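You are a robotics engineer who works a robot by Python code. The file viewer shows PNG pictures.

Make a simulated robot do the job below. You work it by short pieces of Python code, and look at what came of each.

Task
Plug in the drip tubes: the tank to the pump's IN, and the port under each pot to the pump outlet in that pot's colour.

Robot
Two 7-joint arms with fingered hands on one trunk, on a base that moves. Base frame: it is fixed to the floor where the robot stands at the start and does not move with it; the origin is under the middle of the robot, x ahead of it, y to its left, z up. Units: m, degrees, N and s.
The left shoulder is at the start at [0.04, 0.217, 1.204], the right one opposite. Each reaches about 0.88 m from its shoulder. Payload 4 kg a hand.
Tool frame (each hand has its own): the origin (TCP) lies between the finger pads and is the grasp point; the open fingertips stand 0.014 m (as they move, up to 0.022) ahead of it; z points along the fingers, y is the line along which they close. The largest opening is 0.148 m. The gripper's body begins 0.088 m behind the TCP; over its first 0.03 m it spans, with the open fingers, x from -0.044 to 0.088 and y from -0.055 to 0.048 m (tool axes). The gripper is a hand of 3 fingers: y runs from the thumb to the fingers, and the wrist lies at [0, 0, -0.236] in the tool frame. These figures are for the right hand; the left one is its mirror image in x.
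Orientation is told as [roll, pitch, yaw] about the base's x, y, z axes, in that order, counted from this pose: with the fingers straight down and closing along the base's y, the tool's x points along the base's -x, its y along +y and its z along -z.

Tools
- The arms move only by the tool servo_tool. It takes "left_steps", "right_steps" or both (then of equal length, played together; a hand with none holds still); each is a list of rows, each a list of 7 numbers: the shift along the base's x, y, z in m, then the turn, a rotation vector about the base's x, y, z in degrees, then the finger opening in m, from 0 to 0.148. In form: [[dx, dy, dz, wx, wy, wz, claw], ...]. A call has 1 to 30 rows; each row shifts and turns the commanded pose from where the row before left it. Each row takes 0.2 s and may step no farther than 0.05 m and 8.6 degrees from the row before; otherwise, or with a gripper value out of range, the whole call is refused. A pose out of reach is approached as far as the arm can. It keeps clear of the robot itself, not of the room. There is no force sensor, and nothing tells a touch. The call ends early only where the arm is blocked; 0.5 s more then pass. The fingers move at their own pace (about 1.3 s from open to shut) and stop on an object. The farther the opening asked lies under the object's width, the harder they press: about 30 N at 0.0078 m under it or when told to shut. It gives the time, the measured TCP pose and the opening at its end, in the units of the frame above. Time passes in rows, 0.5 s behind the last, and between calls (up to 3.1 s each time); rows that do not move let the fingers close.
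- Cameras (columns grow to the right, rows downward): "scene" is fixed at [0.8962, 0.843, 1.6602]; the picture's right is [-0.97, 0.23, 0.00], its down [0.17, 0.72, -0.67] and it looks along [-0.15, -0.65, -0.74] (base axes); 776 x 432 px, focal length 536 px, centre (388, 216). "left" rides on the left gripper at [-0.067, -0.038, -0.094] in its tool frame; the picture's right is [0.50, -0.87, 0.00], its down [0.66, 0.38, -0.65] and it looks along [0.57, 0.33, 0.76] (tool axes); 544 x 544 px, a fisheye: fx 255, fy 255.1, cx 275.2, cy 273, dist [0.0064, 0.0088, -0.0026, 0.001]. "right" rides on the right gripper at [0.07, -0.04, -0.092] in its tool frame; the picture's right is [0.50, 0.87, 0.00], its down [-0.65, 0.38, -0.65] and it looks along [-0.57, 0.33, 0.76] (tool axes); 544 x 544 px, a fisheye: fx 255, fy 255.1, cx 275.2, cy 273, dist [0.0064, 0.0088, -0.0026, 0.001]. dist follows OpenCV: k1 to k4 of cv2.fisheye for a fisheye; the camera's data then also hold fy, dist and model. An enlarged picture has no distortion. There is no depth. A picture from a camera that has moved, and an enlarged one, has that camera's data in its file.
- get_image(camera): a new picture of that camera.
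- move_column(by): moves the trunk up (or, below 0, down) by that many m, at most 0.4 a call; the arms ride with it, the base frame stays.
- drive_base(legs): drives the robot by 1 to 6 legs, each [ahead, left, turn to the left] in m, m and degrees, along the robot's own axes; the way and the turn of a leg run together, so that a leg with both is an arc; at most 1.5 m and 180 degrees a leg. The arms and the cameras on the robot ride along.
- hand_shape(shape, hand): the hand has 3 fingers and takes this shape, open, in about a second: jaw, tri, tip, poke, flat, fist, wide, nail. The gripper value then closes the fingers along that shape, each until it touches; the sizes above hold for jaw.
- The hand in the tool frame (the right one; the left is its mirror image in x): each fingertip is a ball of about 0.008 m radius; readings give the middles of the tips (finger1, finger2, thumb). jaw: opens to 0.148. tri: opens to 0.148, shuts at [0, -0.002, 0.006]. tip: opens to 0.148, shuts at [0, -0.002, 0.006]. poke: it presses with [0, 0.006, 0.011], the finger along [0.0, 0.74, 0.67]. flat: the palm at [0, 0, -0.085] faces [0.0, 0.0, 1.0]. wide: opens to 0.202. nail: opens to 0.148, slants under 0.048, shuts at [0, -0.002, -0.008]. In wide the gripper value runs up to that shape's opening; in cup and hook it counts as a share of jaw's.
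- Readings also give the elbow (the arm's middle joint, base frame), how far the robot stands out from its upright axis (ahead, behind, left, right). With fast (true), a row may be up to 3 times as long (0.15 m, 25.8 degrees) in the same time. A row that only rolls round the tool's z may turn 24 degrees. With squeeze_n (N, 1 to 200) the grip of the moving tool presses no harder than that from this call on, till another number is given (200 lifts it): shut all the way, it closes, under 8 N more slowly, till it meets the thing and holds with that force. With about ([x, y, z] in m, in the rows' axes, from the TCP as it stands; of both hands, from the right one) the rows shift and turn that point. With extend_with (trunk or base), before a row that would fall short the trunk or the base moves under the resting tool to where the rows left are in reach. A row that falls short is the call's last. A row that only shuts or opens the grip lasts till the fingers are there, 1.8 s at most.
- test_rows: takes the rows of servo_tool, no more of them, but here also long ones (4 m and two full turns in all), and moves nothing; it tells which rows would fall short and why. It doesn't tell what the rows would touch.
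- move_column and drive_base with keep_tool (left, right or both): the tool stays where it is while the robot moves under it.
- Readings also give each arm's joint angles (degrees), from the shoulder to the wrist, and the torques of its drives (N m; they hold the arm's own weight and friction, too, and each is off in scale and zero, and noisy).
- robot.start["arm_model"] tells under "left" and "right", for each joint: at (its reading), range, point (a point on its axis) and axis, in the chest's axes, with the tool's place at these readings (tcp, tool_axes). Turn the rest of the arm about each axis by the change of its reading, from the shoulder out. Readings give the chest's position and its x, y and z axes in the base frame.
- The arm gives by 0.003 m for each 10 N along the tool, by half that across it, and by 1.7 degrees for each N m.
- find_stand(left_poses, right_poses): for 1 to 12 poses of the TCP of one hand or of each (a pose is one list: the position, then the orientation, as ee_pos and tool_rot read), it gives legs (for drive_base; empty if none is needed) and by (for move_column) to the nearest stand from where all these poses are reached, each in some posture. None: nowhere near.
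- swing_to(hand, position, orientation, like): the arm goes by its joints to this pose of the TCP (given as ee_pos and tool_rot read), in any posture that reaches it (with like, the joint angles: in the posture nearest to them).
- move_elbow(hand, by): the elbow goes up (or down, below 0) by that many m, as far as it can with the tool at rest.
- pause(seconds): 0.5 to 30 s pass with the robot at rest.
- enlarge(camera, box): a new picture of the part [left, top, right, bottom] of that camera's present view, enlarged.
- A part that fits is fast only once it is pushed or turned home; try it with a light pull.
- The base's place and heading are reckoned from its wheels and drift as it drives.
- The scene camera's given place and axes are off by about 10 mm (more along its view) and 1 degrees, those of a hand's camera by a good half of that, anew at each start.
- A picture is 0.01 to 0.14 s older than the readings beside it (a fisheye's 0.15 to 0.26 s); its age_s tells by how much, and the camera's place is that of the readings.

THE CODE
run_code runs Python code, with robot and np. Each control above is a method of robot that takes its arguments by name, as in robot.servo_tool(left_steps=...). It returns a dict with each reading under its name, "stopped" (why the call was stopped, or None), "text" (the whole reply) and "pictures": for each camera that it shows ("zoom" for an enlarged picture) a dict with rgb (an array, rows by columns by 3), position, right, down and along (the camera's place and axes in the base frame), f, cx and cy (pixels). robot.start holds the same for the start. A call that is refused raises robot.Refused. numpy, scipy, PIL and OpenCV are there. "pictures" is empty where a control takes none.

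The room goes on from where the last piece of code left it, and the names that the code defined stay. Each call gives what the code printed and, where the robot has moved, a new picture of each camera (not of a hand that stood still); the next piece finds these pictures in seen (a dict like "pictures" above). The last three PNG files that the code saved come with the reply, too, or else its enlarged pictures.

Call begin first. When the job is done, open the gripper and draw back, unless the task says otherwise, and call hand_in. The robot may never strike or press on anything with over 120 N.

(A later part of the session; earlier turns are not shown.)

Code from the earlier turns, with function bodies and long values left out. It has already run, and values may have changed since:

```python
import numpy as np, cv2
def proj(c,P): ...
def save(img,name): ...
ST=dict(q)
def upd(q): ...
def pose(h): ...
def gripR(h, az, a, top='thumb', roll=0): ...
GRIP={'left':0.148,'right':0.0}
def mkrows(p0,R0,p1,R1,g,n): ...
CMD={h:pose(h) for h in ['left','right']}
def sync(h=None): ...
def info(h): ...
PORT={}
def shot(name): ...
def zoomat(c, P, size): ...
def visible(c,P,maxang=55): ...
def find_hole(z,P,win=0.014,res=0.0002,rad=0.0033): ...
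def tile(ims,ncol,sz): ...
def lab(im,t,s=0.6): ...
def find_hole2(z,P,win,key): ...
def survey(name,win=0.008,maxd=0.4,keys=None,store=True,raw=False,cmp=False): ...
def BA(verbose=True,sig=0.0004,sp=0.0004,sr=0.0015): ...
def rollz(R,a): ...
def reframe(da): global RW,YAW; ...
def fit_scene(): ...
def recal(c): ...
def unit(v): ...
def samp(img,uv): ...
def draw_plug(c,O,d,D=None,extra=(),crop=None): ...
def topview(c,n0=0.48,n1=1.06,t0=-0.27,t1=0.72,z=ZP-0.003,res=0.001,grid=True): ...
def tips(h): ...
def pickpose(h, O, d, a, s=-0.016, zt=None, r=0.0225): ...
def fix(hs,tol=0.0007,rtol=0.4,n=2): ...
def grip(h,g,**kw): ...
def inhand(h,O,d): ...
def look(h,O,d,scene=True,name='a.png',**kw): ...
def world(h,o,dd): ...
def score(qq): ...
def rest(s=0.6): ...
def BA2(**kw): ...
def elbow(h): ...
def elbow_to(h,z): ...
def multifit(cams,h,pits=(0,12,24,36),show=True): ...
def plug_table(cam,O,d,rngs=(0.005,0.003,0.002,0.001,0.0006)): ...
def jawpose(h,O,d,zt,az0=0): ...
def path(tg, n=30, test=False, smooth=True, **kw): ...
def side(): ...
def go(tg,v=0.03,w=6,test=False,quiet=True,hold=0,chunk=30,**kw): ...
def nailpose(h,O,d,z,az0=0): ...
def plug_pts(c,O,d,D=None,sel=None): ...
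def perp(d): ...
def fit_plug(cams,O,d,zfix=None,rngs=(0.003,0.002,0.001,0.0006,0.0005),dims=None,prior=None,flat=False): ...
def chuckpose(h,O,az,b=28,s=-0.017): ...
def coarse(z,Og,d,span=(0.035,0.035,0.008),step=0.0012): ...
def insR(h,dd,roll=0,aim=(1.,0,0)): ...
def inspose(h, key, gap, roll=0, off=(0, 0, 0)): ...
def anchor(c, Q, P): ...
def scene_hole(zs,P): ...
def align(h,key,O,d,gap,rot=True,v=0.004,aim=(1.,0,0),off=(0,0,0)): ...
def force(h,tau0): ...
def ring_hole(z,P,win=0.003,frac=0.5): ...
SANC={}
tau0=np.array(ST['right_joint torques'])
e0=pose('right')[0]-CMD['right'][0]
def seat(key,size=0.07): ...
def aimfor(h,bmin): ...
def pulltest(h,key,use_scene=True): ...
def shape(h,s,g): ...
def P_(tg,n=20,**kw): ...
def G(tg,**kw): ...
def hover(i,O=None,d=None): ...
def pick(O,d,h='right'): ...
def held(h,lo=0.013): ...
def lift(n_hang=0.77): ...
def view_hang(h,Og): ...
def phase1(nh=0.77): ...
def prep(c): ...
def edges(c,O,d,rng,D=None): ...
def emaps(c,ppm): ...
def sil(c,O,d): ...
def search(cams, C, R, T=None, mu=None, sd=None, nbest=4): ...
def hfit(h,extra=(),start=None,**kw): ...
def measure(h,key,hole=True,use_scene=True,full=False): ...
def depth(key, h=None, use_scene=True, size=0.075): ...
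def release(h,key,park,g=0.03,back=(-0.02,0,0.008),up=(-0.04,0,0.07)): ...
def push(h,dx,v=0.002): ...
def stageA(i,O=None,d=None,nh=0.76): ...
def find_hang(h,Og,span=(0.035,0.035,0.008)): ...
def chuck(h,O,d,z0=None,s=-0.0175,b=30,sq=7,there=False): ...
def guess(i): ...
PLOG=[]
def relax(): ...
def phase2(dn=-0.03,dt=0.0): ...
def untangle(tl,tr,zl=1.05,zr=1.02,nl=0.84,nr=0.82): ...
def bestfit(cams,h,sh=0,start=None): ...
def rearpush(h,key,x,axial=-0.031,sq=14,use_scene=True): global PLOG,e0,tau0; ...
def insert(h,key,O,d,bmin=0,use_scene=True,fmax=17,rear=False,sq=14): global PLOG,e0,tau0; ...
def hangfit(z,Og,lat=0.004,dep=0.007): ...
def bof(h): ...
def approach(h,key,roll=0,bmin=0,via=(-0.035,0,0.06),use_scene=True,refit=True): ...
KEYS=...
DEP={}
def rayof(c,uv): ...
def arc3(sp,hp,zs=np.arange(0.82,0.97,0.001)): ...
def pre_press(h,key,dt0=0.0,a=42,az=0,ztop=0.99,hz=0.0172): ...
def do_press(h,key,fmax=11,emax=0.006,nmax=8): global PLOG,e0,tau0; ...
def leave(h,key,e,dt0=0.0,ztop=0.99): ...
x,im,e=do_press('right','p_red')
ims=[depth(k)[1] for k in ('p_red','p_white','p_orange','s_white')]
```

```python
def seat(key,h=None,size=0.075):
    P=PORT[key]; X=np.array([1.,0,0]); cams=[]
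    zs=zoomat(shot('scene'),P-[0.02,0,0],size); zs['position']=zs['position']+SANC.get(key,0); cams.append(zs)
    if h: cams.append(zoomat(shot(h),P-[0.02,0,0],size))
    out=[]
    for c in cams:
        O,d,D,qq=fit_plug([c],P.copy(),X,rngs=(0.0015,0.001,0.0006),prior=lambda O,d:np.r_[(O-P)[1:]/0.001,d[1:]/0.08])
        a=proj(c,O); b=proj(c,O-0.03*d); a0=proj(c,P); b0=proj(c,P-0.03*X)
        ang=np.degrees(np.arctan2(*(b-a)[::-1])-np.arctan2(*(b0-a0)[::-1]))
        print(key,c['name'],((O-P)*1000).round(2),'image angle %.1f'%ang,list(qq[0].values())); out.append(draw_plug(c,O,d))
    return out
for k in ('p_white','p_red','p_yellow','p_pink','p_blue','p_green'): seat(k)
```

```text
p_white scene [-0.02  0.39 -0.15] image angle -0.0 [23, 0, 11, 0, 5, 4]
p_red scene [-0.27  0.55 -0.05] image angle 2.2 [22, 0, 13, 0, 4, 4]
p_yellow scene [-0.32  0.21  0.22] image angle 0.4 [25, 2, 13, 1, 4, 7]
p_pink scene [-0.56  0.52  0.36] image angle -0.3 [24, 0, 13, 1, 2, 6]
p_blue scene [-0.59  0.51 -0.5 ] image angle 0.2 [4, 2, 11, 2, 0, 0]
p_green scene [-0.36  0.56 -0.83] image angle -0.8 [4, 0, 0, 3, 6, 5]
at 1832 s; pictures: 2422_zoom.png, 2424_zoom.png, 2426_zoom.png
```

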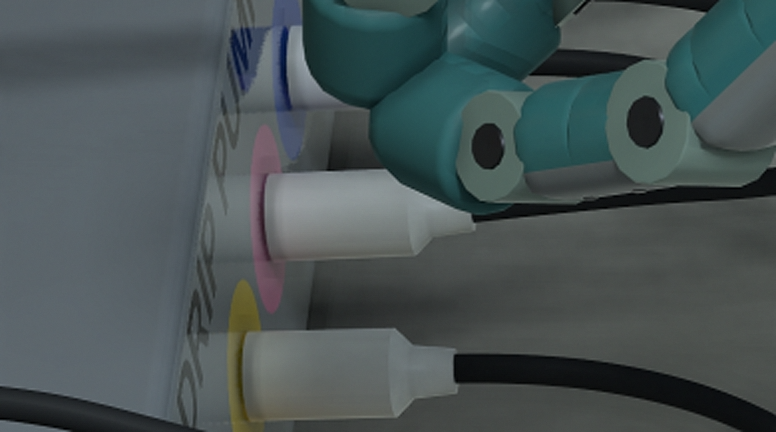

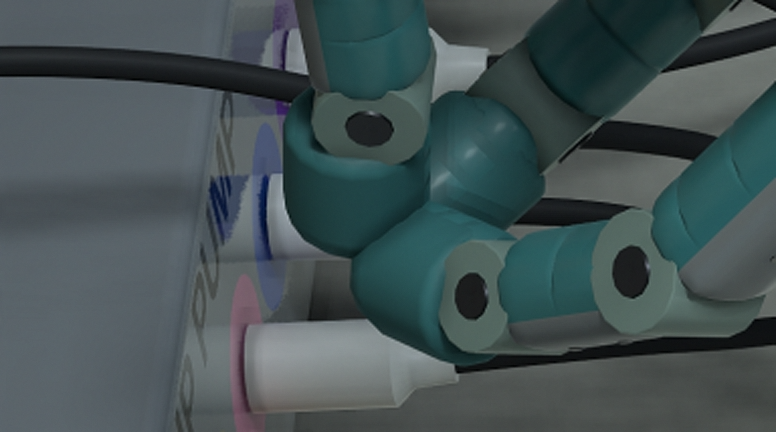

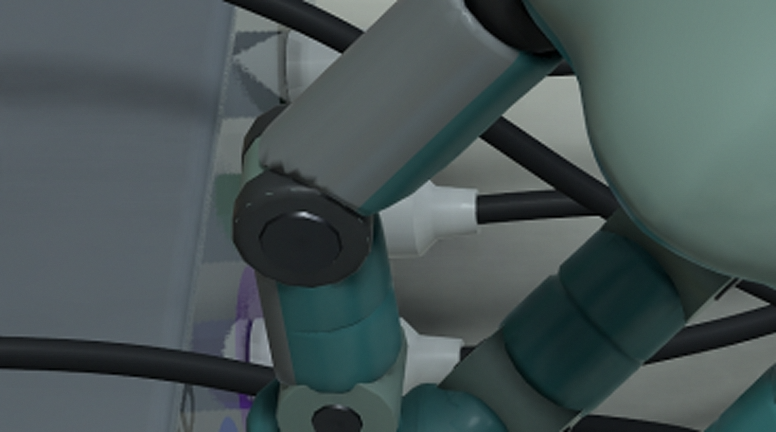

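```python
def pre_press(h,key,dt0=0.0,a=50,az=0,ztop=0.99,hz=0.0150,g=0.012):
    P=PORT[key]; R=gripR(h,az,a); p0=CMD[h][0]
    if abs(GRIP[h]-g)>1e-4: go({h:(None,None,g)},hold=1); rest(0.5); print(ST[h+'_fingertips'])
    P_({h:[([P[0]-0.055,P[1]+dt0,max(ztop,P[2]+0.06)],R)]},n=max(6,int(np.linalg.norm(p0-[P[0]-0.055,P[1]+dt0,ztop])/0.018)))
    P_({h:[([P[0]-0.052,P[1]+dt0,P[2]+0.04],R),([P[0]-0.045,P[1],P[2]+0.024],R)]},n=14)
    rest(0.5); e=pose(h)[0]-CMD[h][0]
    G({h:(P+[-0.040,0,hz]-e*[0,1,1],R,None)},v=0.003); rest(0.5)
    print('at',((pose(h)[0]-P)*1000).round(1),'tips',((tips(h)-P)*1000).round(1).tolist())
    z=zoomat(shot(h),P-[0.025,0,0],0.10); zs=zoomat(shot('scene'),P-[0.03,0,-0.005],0.10)
    return [z['rgb'],zs['rgb'][:,172:604]]
def do_press(h,key,fmax=11,emax=0.0055,nmax=8,up=0.3):
    global tau0,e0,PLOG
    PLOG=[]; tau0=np.array(ST[h+'_joint torques']); e0=pose(h)[0]-CMD[h][0]; P=PORT[key]; log=[]; e=np.zeros(3)
    for i in range(nmax):
        dx=0.005 if i<1 else 0.0025; p,R=CMD[h]; dp=np.array([dx,0,up*dx if e[0]<-0.0015 else 0])
        q=upd(robot.servo_tool(**{h+'_steps':mkrows(p,R,p+dp,R,GRIP[h],2)})); CMD[h]=(p+dp,R)
        e=pose(h)[0]-CMD[h][0]-e0; F=force(h,tau0); log.append('e%s F%s'%((e*1000).round(1),F.round(0)))
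        if q['stopped']: print(q['stopped']); sync(h); break
        if (F[0]>fmax and e[0]<-0.003) or e[0]<-emax or e[2]>0.005 or pose(h)[0][0]-P[0]>-0.024: break
    rest(0.5); print(*log,sep='\n'); print('at',((pose(h)[0]-P)*1000).round(1))
    x,im=depth(key)
    return x,im,e
ims=pre_press('right','p_red',dt0=-0.02); save(tile(ims,2,560),'a.png')
```

```text
[[0.0119, 0.0069, 0.0053], [-0.0114, 0.007, 0.0055], [0.0, -0.014, 0.0066]]
at [-38.7   0.8  14.3] tips [[-39.1, -11.1, 5.6], [-39.0, 12.2, 5.4], [-24.6, 0.8, 20.8]]
at 1840 s; pictures: scene, right, a.png
```

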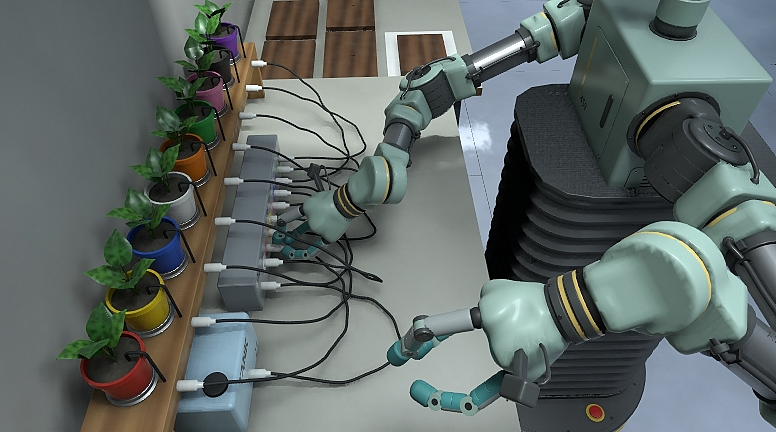

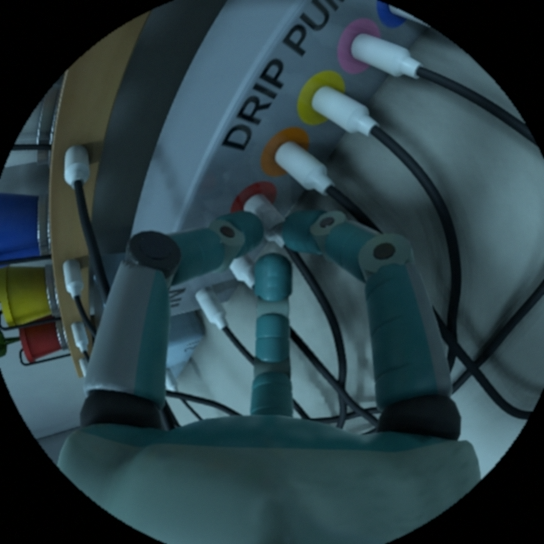

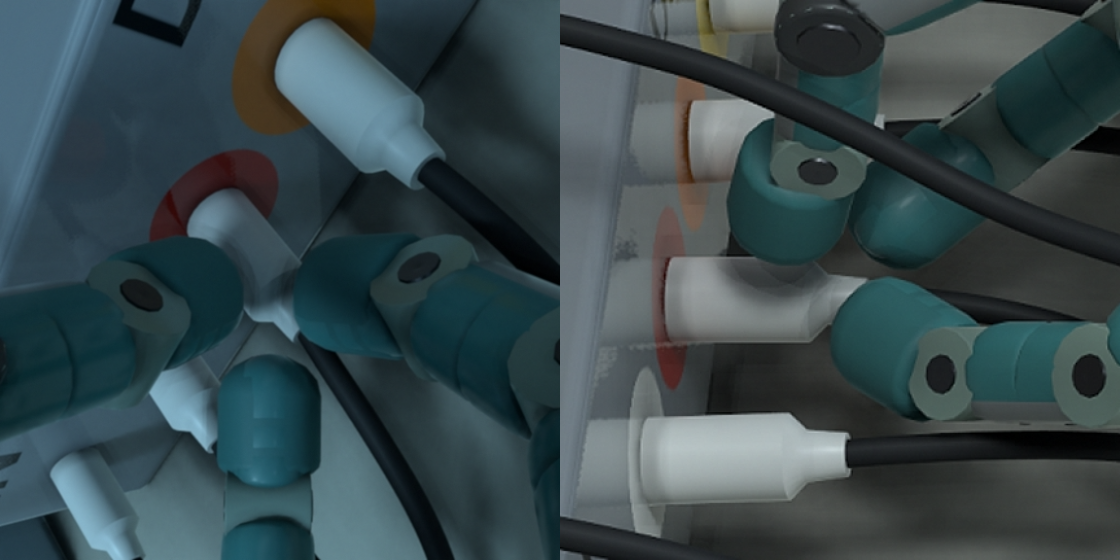

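```python
h='right'; P=PORT['p_red']
G({h:(CMD[h][0]+[0,-0.0006,-0.0005],None,0.005)},hold=1); rest(0.5); print(((tips(h)-P)*1000).round(1).tolist())
x,im,e=do_press(h,'p_red'); print(((tips(h)-P)*1000).round(1).tolist()); 
z=zoomat(shot(h),P-[0.025,0,0],0.10); save(tile([im,z['rgb']],2,480),'a.png')
```

```text
[[-37.1, -9.5, 7.6], [-37.4, 8.5, 6.5], [-28.2, -0.1, 18.1]]
e[ 0.6 -0.5  1.2] F[ 2.  1. -1.]
e[-0.1 -1.1  0.6] F[1. 0. 0.]
e[-2.3  1.   1.1] F[ 4.  2. -1.]
e[-0.4  0.5  0.7] F[ 3.  1. -2.]
e[-0.9  0.8  0. ] F[ 4.  1. -3.]
e[-1.8  2.1  1.8] F[ 5.  1. -4.]
at [-23.    1.6  17.2]
p_red stand-off mm 0.3 score 13.0
[[-21.9, -8.9, 7.5], [-23.0, 11.2, 8.7], [-11.0, 1.4, 21.7]]
at 1848 s; pictures: scene, right, a.png
```

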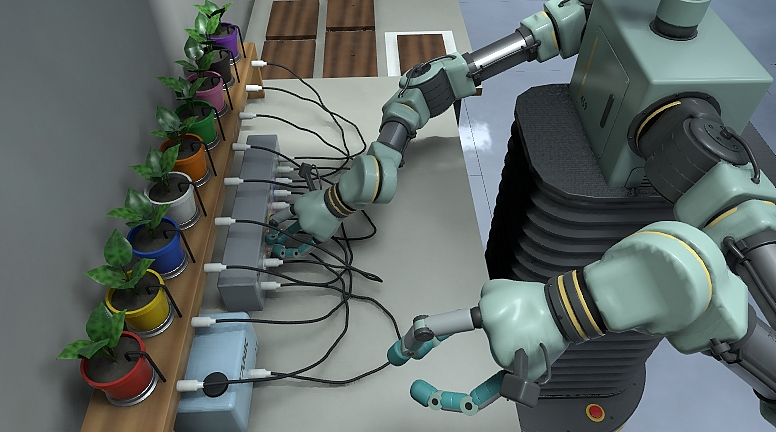

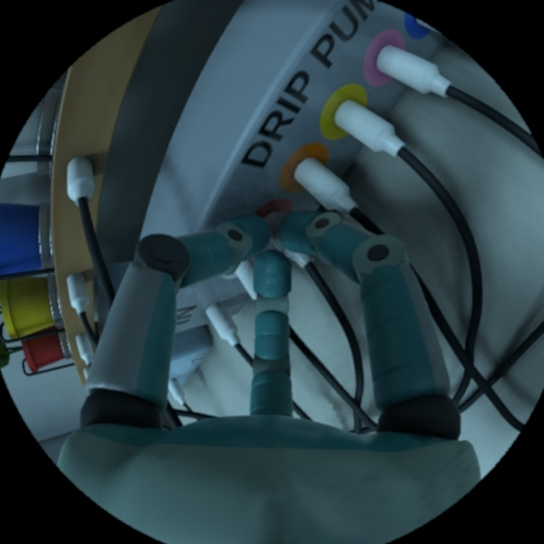

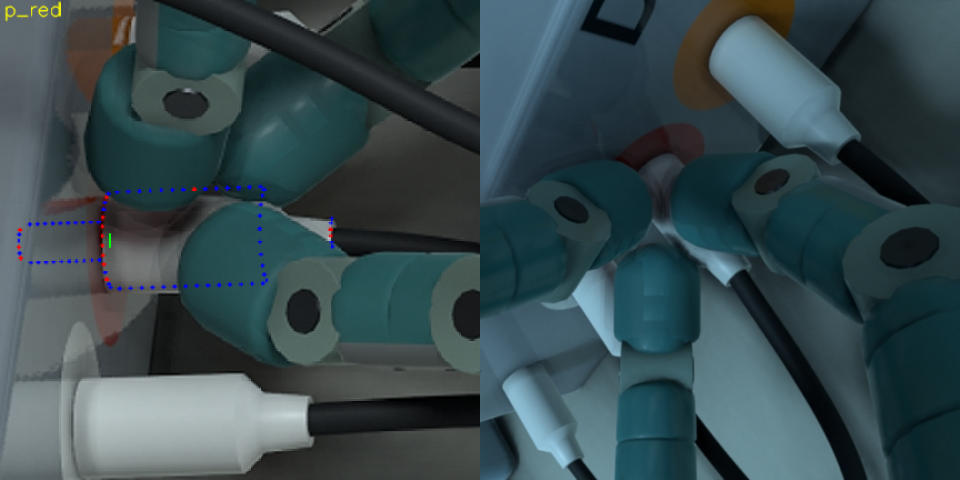

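```python
h='right'; P=PORT['p_red']; p,R=CMD[h]
G({h:(p+[-0.002,0,0.012],None,None)},v=0.004)
P_({h:[([P[0]-0.045,P[1]-0.015,P[2]+0.05],R),([P[0]-0.06,P[1]-0.02,1.0],R),([0.82,0.30,1.03],R)]},n=16); rest(0.5)
ims=[depth(k)[1] for k in ('p_red','p_white','p_orange','s_white')]
for k in ('p_white','p_red','p_orange'): seat(k)
save(tile(ims,4,340),'a.png')
```

```text
p_red stand-off mm -0.1 score 25.5
p_white stand-off mm -0.2 score 27.2
p_orange stand-off mm 0.2 score 18.5
s_white stand-off mm -0.5 score 27.4
p_white scene [-0.01  0.5   0.02] image angle 0.2 [23, 0, 10, 0, 3, 4]
p_red scene [-0.19  0.38 -0.29] image angle 2.0 [23, 0, 13, 1, 6, 4]
p_orange scene [-0.36  0.42  0.02] image angle 0.2 [18, 0, 13, 0, 2, 5]
at 1854 s; pictures: scene, right, a.png
```

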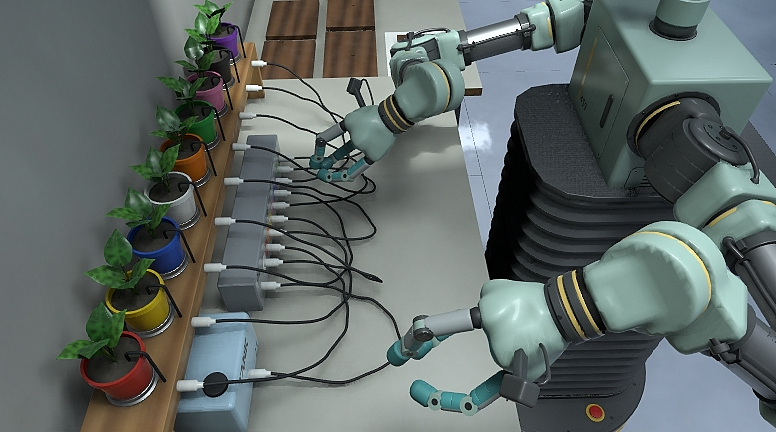

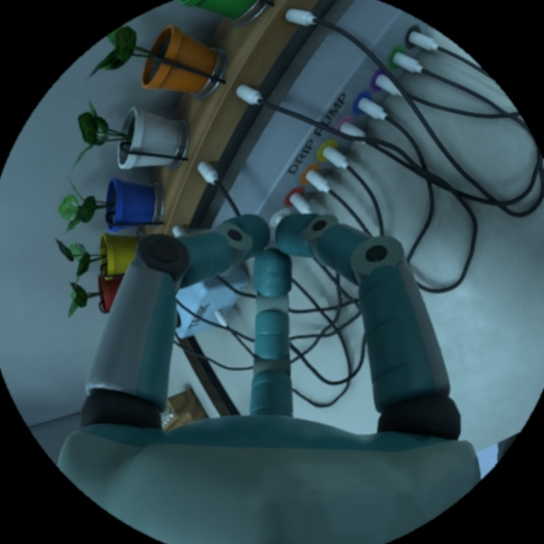

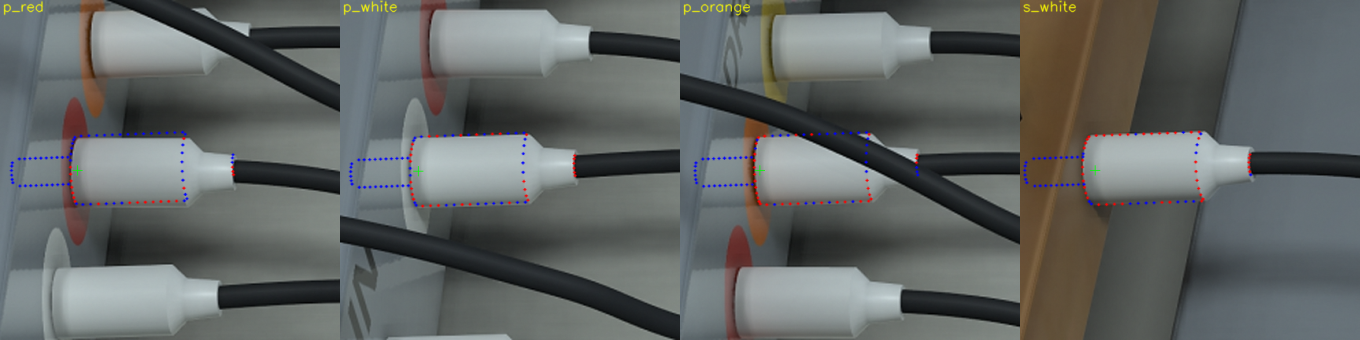

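```python
def press1(h,key,a=45,hz=0.0162,fmax=8,first=None):
    P=PORT[key]; R=gripR(h,0,a)
    if first is not None:
        P_({h:[([P[0]-0.055,first,0.99],R)]},n=max(6,int(np.linalg.norm(CMD[h][0]-[P[0]-0.055,first,0.99])/0.018)))
        P_({h:[([P[0]-0.052,first,P[2]+0.04],R),([P[0]-0.046,P[1],P[2]+0.027],R)]},n=14)
    else: P_({h:[([P[0]-0.046,P[1],P[2]+0.027],R)]},n=6)
    rest(0.5); e=pose(h)[0]-CMD[h][0]
    G({h:(P+[-0.041,-0.0005,hz]-e*[0,1,0.5],R,None)},v=0.003); rest(0.5)
    print(key,'at',((pose(h)[0]-P)*1000).round(1))
    x,im,e=do_press(h,key,fmax=fmax,emax=0.005,nmax=7,up=0.0)
    p,R=CMD[h]; G({h:(p+[min(e[0],0)-0.001,0,0.002],None,None)},v=0.003)
    G({h:([P[0]-0.046,P[1],P[2]+0.029],None,None)},v=0.006); rest(0.5)
    return im
h='right'; go({h:(None,None,0.0)},hold=1,squeeze_n=25); rest(0.5)
ims=[press1(h,'p_orange',first=0.295)]
ims.append(press1(h,'p_yellow'))
ims.append(depth('p_orange')[1]); ims.append(depth('p_red')[1])
save(tile(ims,4,340),'a.png')
```

```text
p_orange at [-40.7  -0.2  16.3]
e[ 0.3 -0.2 -0.3] F[-3.  0.  1.]
e[-0.7  1.   0.4] F[-1.  1. -0.]
e[-2.7  1.1  0.6] F[ 5.  3. -2.]
e[-4.   0.7  0.9] F[10.  4. -4.]
at [-32.1   0.6  17.4]
p_orange stand-off mm 0.1 score 11.2
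p_yellow at [-40.5  -0.1  15.8]
e[-4.   0.7 -0.4] F[10.  1. -2.]
at [-39.3   0.6  15.3]
p_yellow stand-off mm 0.3 score 16.6
p_orange stand-off mm -0.1 score 15.6
p_red stand-off mm -0.1 score 25.5
at 1876 s; pictures: scene, right, a.png
```

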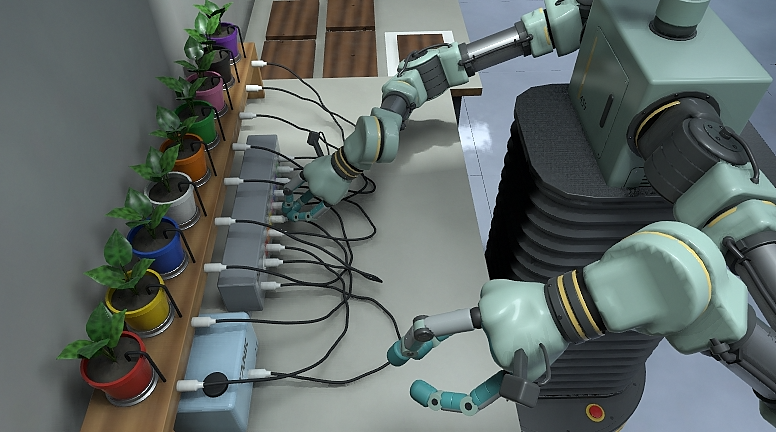

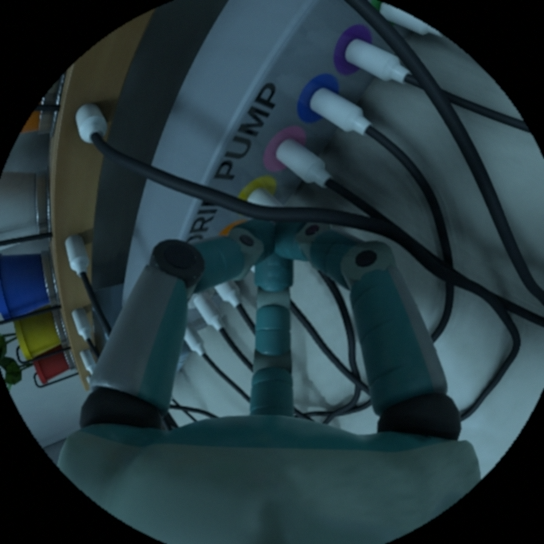

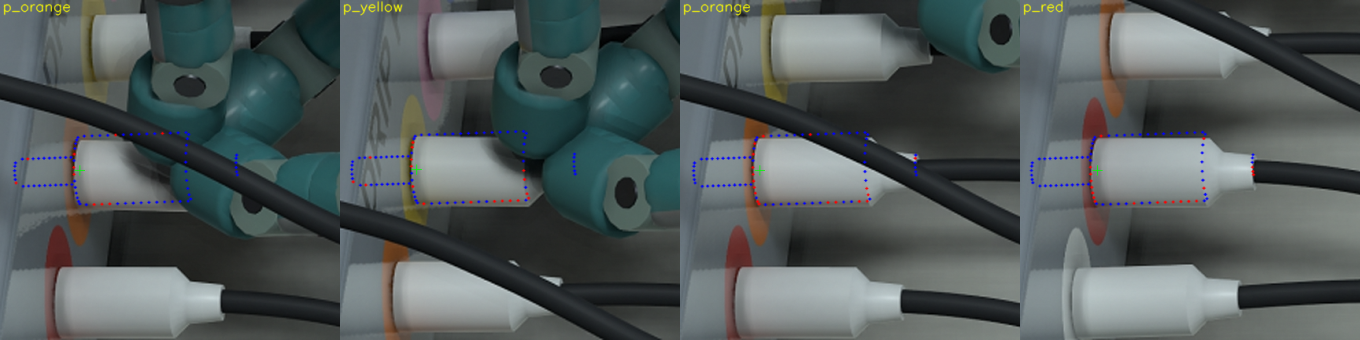

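```python
ims=[depth('p_yellow')[1]]
ims.append(press1(h,'p_pink'))
p,R=CMD[h]
P_({h:[([p[0]-0.004,0.275,p[2]+0.004],R),([p[0]-0.008,0.285,0.93],R),([p[0]-0.012,0.285,1.0],R),([0.84,0.12,1.03],R)]},n=22); rest(0.5)
ims+=[depth(k)[1] for k in ('p_yellow','p_pink','s_orange')]
for k in ('p_orange','p_yellow','p_pink'): seat(k)
save(tile(ims,5,280),'a.png')
```

```text
p_yellow stand-off mm 0.1 score 21.6
p_pink at [-40.5   0.4  15.2]
e[-4.5  0.9  0.1] F[10.  2. -1.]
at [-39.8   1.5  15.4]
p_pink stand-off mm 0.2 score 15.1
p_yellow stand-off mm 0.0 score 26.5
p_pink stand-off mm 0.0 score 26.3
s_orange stand-off mm -0.2 score 26.1
p_orange scene [-0.87 -0.55  0.32] image angle 1.4 [16, 1, 8, 4, 1, 1]
p_yellow scene [-0.26  0.28  0.19] image angle 1.0 [24, 1, 12, 1, 6, 3]
p_pink scene [-0.33  0.53 -0.11] image angle 1.1 [22, 1, 11, 0, 5, 4]
at 1894 s; pictures: scene, right, a.png
```

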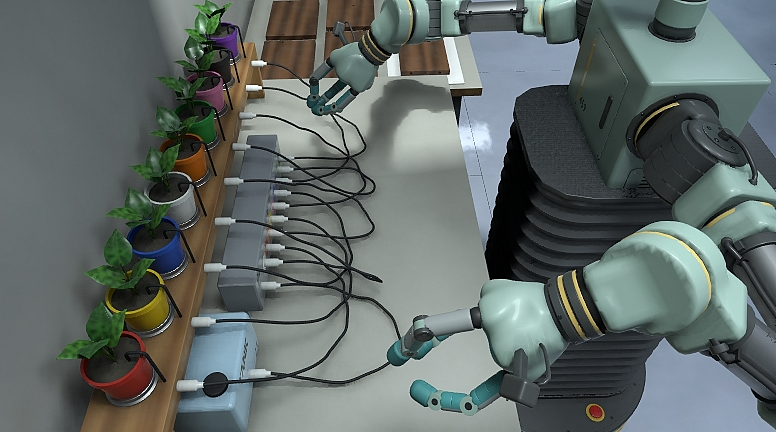

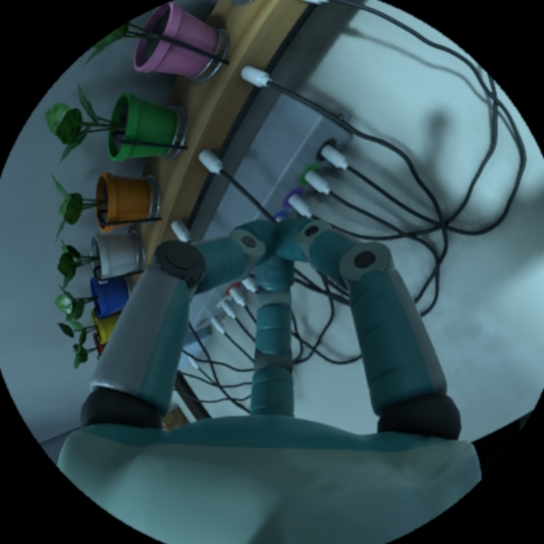

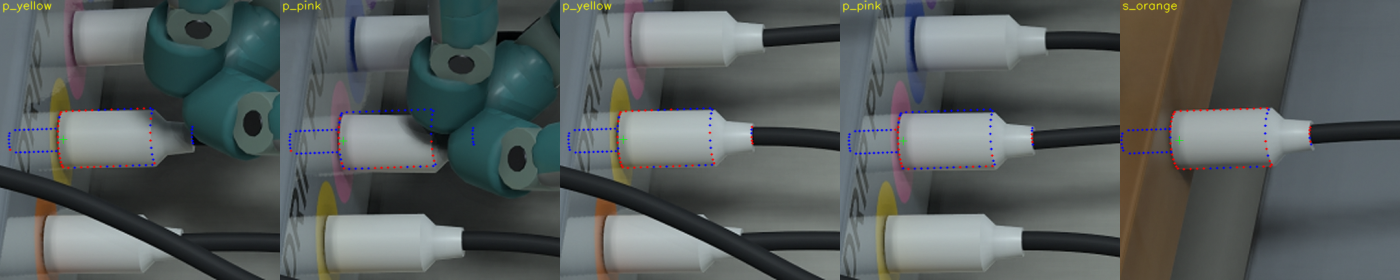

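```python
ims=[press1(h,'p_green',first=0.112)]
ims.append(press1(h,'p_purple'))
ims.append(press1(h,'p_blue'))
save(tile(ims,3,380),'a.png')
```

```text
elbow low right [ 0.5772 -0.1029  0.9818]
p_green at [-41.4  -0.9  14.8]
e[-2.5  2.   1.9] F[ 9.  1. -3.]
e[-4.   1.4  2.6] F[13.  2. -3.]
at [-37.8   0.7  17.5]
p_green stand-off mm 0.3 score 15.1
elbow low right [ 0.5872 -0.0727  0.9775]
raising elbow right [ 0.5904 -0.0724  0.9743]
p_purple at [-41.3  -0.1  16.7]
e[-2.7  1.2 -0.1] F[ 7.  1. -1.]
e[-4.2  0.4 -0.5] F[12.  2. -3.]
at [-38.    0.3  16.4]
p_purple stand-off mm 0.5 score 8.1
p_blue at [-41.    0.1  16.7]
e[-4.4 -0.4 -0.1] F[ 5.  1. -1.]
e[-4.4  2.1 -0.1] F[11.  3. -4.]
at [-37.9   2.2  16.6]
p_blue stand-off mm 0.5 score 9.8
at 1931 s; pictures: scene, right, a.png
```

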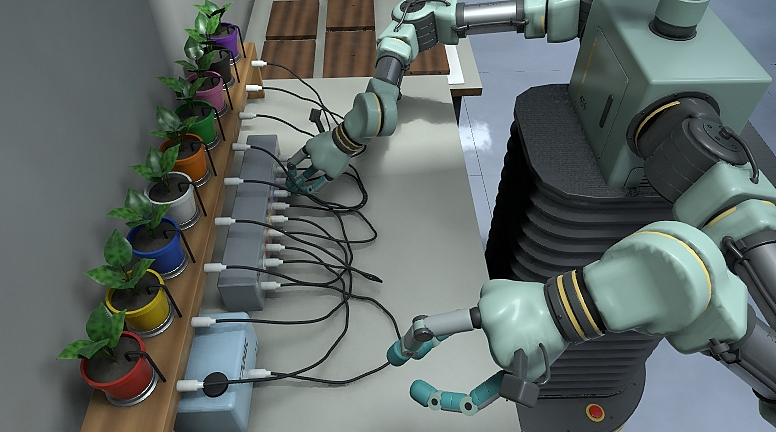

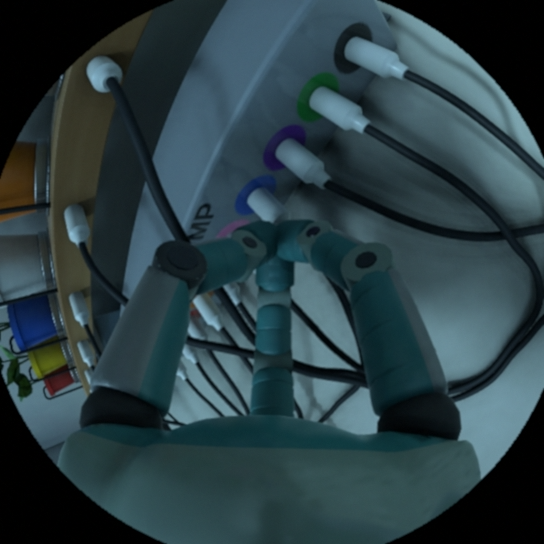

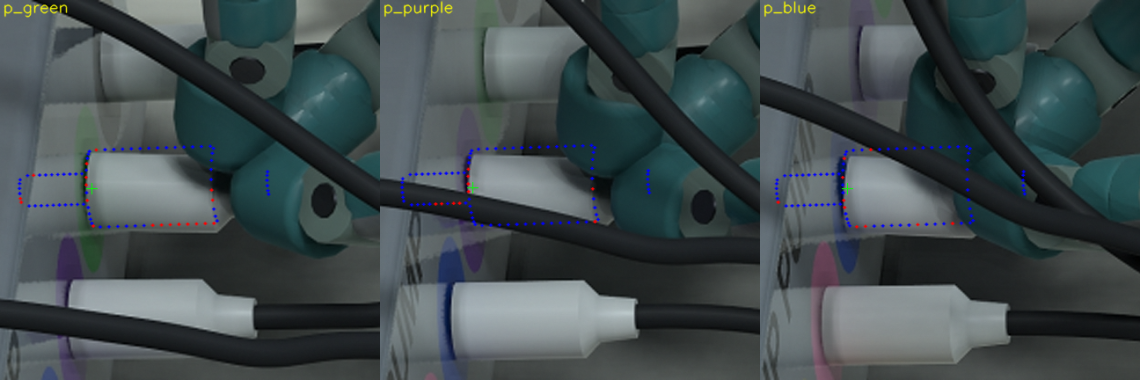

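```python
p,R=CMD[h]
P_({h:[([p[0]-0.004,0.125,p[2]+0.008],R),([p[0]-0.008,0.112,0.93],R),([p[0]-0.012,0.11,1.0],R),([0.80,0.0,1.10],gripR(h,0,52))]},n=28); rest(0.6); info(h)
ims=[]
for k in KEYS:
    DEP[k],im=depth(k); ims.append(im)
for k in KEYS[:9]: seat(k)
save(tile(ims[:10],5,280),'a.png')
```

```text
right [0.8001 0.0001 1.0981] q [101.5, 53.9, -85.2, 129.0, 84.1, -98.4, -74.4] elbow [ 0.512 -0.26   1.209] gap 0.0
p_black stand-off mm 0.0 score 18.6
p_green stand-off mm 0.1 score 24.9
p_purple stand-off mm 0.0 score 19.3
p_blue stand-off mm 0.4 score 24.6
p_pink stand-off mm 0.0 score 26.7
p_yellow stand-off mm 0.0 score 26.6
p_orange stand-off mm 0.0 score 16.1
p_red stand-off mm -0.1 score 25.2
p_white stand-off mm -0.2 score 26.6
p_IN stand-off mm -0.3 score 26.2
tank stand-off mm -0.3 score 23.2
s_purple stand-off mm -0.2 score 28.8
s_black stand-off mm -0.4 score 28.5
s_pink stand-off mm 0.1 score 26.0
s_green stand-off mm -0.2 score 26.9
s_orange stand-off mm -0.2 score 26.7
s_white stand-off mm -0.8 score 27.1
s_blue stand-off mm -0.3 score 28.7
s_yellow stand-off mm -0.2 score 31.1
s_red stand-off mm 0.0 score 30.9
p_black scene [-0.13 -0.06 -0.2 ] image angle -0.6 [9, 1, 7, 0, 5, 5]
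p_green scene [-0.13  0.07 -0.09] image angle 1.3 [20, 0, 12, 1, 3, 5]
p_purple scene [-0.14  0.36 -0.66] image angle 1.8 [10, 1, 7, 1, 3, 5]
p_blue scene [-0.49 -0.39  0.33] image angle 1.9 [14, 0, 8, 1, 4, 4]
p_pink scene [-0.25  0.49 -0.18] image angle 0.8 [24, 1, 12, 1, 4, 4]
p_yellow scene [-0.19  0.2   0.05] image angle 0.9 [23, 1, 13, 0, 4, 4]
p_orange scene [-0.65 -0.55  0.42] image angle 1.1 [15, 0, 7, 2, 1, 2]
p_red scene [-0.16  0.39 -0.26] image angle 2.0 [24, 0, 14, 0, 5, 4]
p_white scene [-0.    0.47 -0.04] image angle 0.2 [22, 0, 11, 0, 5, 4]
at 1966 s; pictures: scene, right, a.png
```

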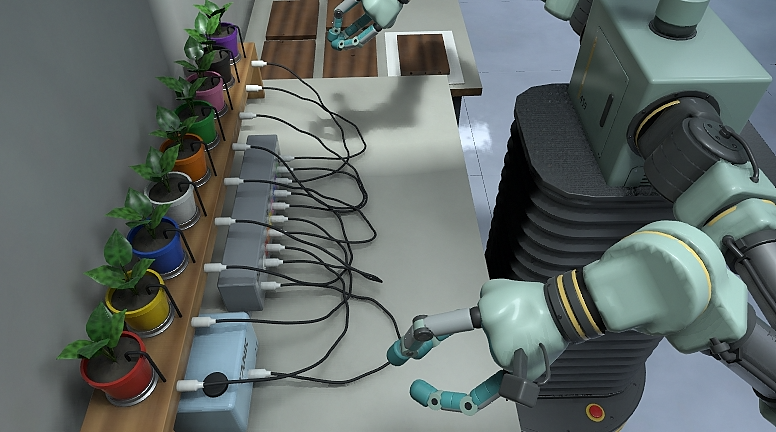

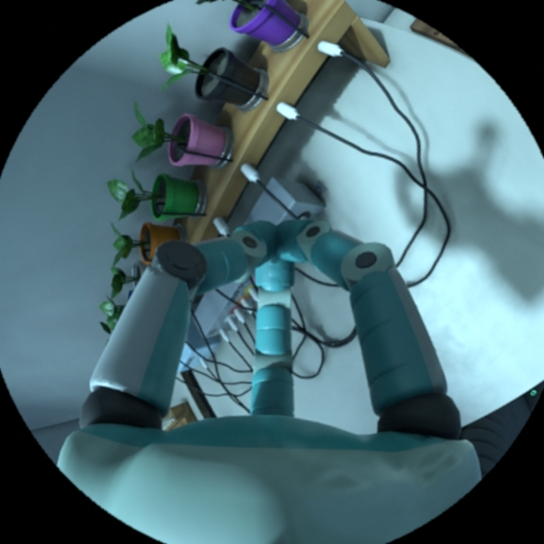

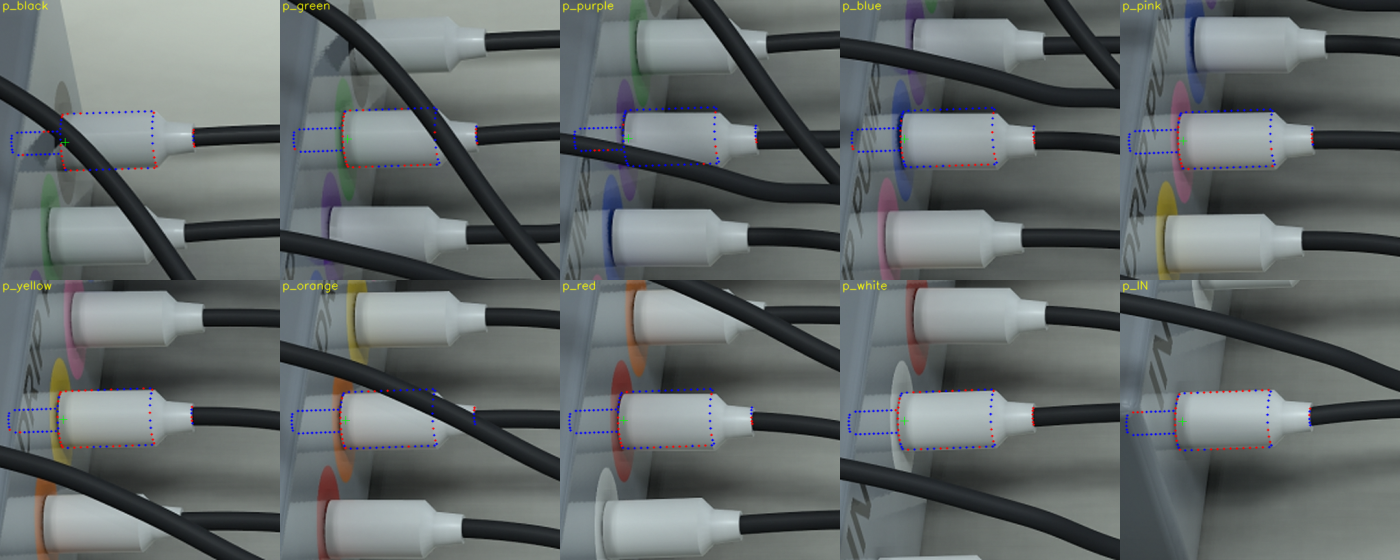

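```python
h='right'; key='p_blue'; P=PORT[key]; R=gripR(h,0,47)
P_({h:[([P[0]-0.06,0.125,1.0],R)]},n=12)
P_({h:[([P[0]-0.055,0.125,P[2]+0.04],R),([P[0]-0.048,P[1],P[2]+0.027],R)]},n=18); rest(0.5); e=pose(h)[0]-CMD[h][0]; info(h)
G({h:(P+[-0.044,-0.0008,0.0143]-e*[0,1,0.5],R,None)},v=0.003); rest(0.5)
print('at',((pose(h)[0]-P)*1000).round(1))
x,im,e=do_press(h,key,fmax=10,emax=0.0055,nmax=5,up=0.0)
p,R=CMD[h]; G({h:(p+[min(e[0],0)-0.002,0,0.001],None,None)},v=0.003)
G({h:([P[0]-0.047,P[1],P[2]+0.029],None,None)},v=0.005); p,R=CMD[h]
P_({h:[([p[0]-0.004,0.135,p[2]+0.008],R),([p[0]-0.008,0.125,0.93],R),([p[0]-0.012,0.12,1.0],R),([0.80,0.0,1.10],gripR(h,0,52))]},n=28); rest(0.6); info(h)
ims=[im]+[depth(k)[1] for k in ('p_blue','p_purple','p_pink','s_green','s_pink')]
seat('p_blue'); save(tile(ims,3,380),'a.png')
```

```text
right [0.8927 0.1944 0.8856] q [78.5, 18.1, -93.6, 96.1, 58.1, -91.7, -66.8] elbow [ 0.631 -0.07   1.081] gap 0.0
at [-46.6  -0.9  14.2]
e[-0.1  0.6 -1.4] F[5. 0. 0.]
e[-1.6  0.6 -1.5] F[6. 1. 0.]
e[-3.5  1.  -1.1] F[11.  1. -2.]
at [-40.    0.1  13.2]
p_blue stand-off mm 0.4 score 11.9
right [ 0.7987 -0.0001  1.0989] q [101.2, 53.8, -84.9, 128.8, 84.1, -98.8, -74.6] elbow [ 0.51  -0.26   1.208] gap 0.0
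p_blue stand-off mm 0.2 score 24.2
p_purple stand-off mm 0.1 score 18.9
p_pink stand-off mm 0.0 score 26.7
s_green stand-off mm -0.2 score 27.4
s_pink stand-off mm 0.1 score 26.2
p_blue scene [-0.49 -0.29  0.37] image angle 1.8 [14, 1, 7, 1, 5, 1]
at 1989 s; pictures: scene, a.png
```

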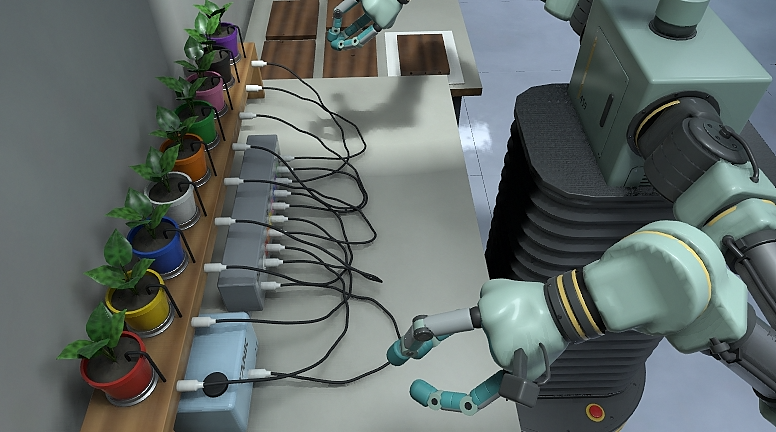

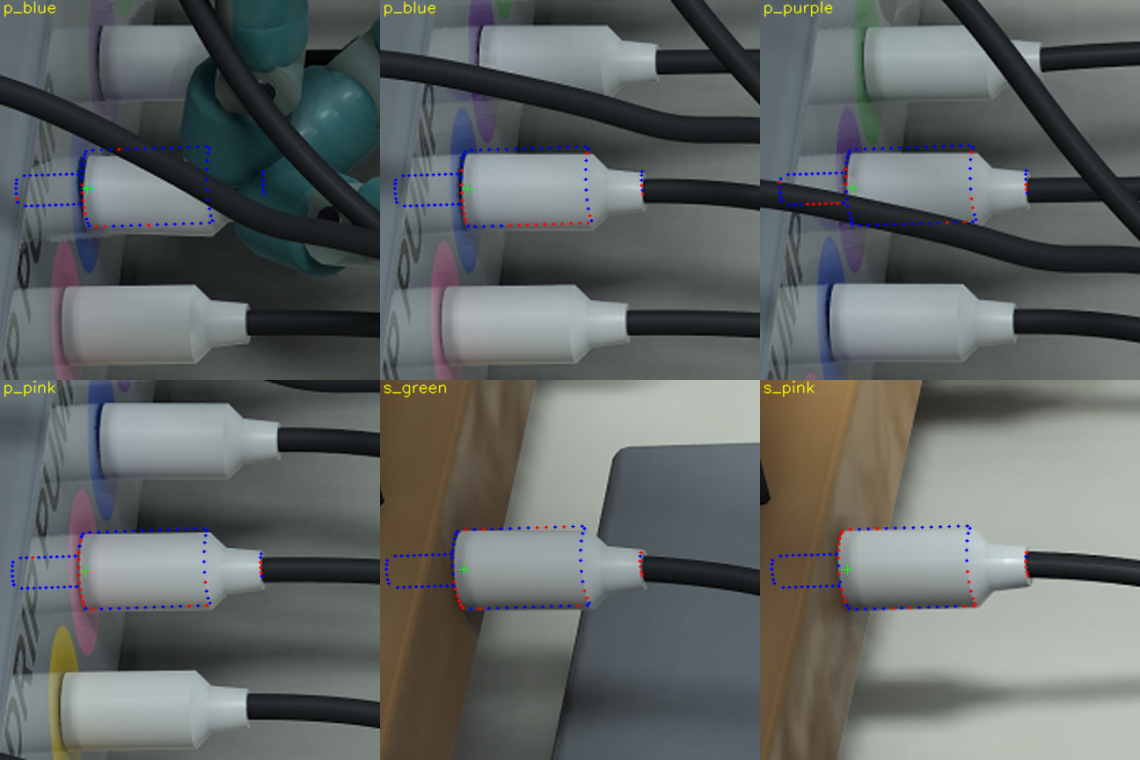

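```python
G({'right':([0.70,-0.16,1.18],gripR('right',0,55),0.09),'left':([0.66,0.78,1.22],gripR('left',0,55),0.09)},v=0.02); rest(0.5); info('right'); info('left')
D0={k:depth(k)[0] for k in KEYS}
upd(robot.pause(seconds=30))
D1={k:depth(k)[0] for k in KEYS}
print({k:(round(D0[k]*1000,1),round(D1[k]*1000,1)) for k in KEYS})
c=shot('scene'); s0=robot.start['pictures']['scene']['rgb']
save(np.vstack([s0,c['rgb']]),'a.png')
z1=zoomat(c,np.array([0.93,0.10,0.90]),0.46); z2=zoomat(c,np.array([0.93,0.45,0.90]),0.46)
save(np.vstack([z1['rgb'],z2['rgb']]),'b.png')
dd=np.abs(s0.astype(int)-c['rgb'].astype(int)).max(2); save(np.clip(dd*3,0,255).astype(np.uint8)[...,None].repeat(3,2),'c.png')
```

```text
right [ 0.6978 -0.1595  1.1787] q [109.6, 84.4, -73.3, 131.8, 103.5, -92.7, -104.8] elbow [ 0.334 -0.338  1.187] gap 0.0896
left [0.6582 0.7776 1.2214] q [112.1, 98.3, -65.2, 111.8, 120.1, -97.4, -134.9] elbow [0.271 0.826 1.158] gap 0.0905
p_black stand-off mm 0.0 score 19.2
p_green stand-off mm 0.1 score 25.6
p_purple stand-off mm 0.1 score 18.9
p_blue stand-off mm 0.2 score 24.1
p_pink stand-off mm 0.0 score 26.4
p_yellow stand-off mm 0.0 score 26.4
p_orange stand-off mm 0.0 score 16.4
p_red stand-off mm -0.1 score 25.1
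p_white stand-off mm -0.2 score 26.7
p_IN stand-off mm -0.3 score 26.3
tank stand-off mm -0.2 score 23.2
s_purple stand-off mm -0.2 score 28.9
s_black stand-off mm -0.4 score 28.6
s_pink stand-off mm -0.2 score 25.8
s_green stand-off mm -0.2 score 27.3
s_orange stand-off mm -0.2 score 27.0
s_white stand-off mm -0.5 score 27.5
s_blue stand-off mm -0.5 score 28.5
s_yellow stand-off mm -0.2 score 31.3
s_red stand-off mm 0.0 score 30.9
p_black stand-off mm 0.0 score 19.4
p_green stand-off mm 0.1 score 25.6
p_purple stand-off mm 0.1 score 18.8
p_blue stand-off mm 0.2 score 24.4
p_pink stand-off mm 0.0 score 26.5
p_yellow stand-off mm 0.0 score 26.4
p_orange stand-off mm 0.0 score 16.3
p_red stand-off mm -0.1 score 25.1
p_white stand-off mm -0.2 score 26.6
p_IN stand-off mm -0.3 score 26.3
tank stand-off mm -0.3 score 23.3
s_purple stand-off mm -0.3 score 28.9
s_black stand-off mm -0.4 score 28.5
s_pink stand-off mm -0.2 score 25.8
s_green stand-off mm -0.2 score 27.4
s_orange stand-off mm -0.2 score 27.0
s_white stand-off mm -0.5 score 27.4
s_blue stand-off mm -0.3 score 28.5
s_yellow stand-off mm -0.2 score 31.2
s_red stand-off mm 0.0 score 30.9
{'p_black': (np.float64(0.0), np.float64(0.0)), 'p_green': (np.float64(0.1), np.float64(0.1)), 'p_purple': (np.float64(0.1), np.float64(0.1)), 'p_blue': (np.float64(0.2), np.float64(0.2)), 'p_pink': (np.float64(0.0), np.float64(0.0)), 'p_yellow': (np.float64(0.0), np.float64(0.0)), 'p_orange': (np.float64(0.0), np.float64(0.0)), 'p_red': (np.float64(-0.1), np.float64(-0.1)), 'p_white': (np.float64(-0.2), np.float64(-0.2)), 'p_IN': (np.float64(-0.3), np.float64(-0.3)), 'tank': (np.float64(-0.2), np.float64(-0.3)), 's_purple': (np.float64(-0.2), np.float64(-0.3)), 's_black': (np.float64(-0.4), np.float64(-0.4)), 's_pink': (np.float64(-0.2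), np.float64(-0.2)), 's_green': (np.float64(-0.2), np.float64(-0.2)), 's_orange': (np.float64(-0.2), np.float64(-0.2)), 's_white': (np.float64(-0.5), np.float64(-0.5)), 's_blue': (np.float64(-0.5), np.float64(-0.3)), 's_yellow': (np.float64(-0.2), np.float64(-0.2)), 's_red': (np.float64(0.0), np.float64(0.0))}
at 2023 s; pictures: scene, right, left, a.png, b.png, c.png
```

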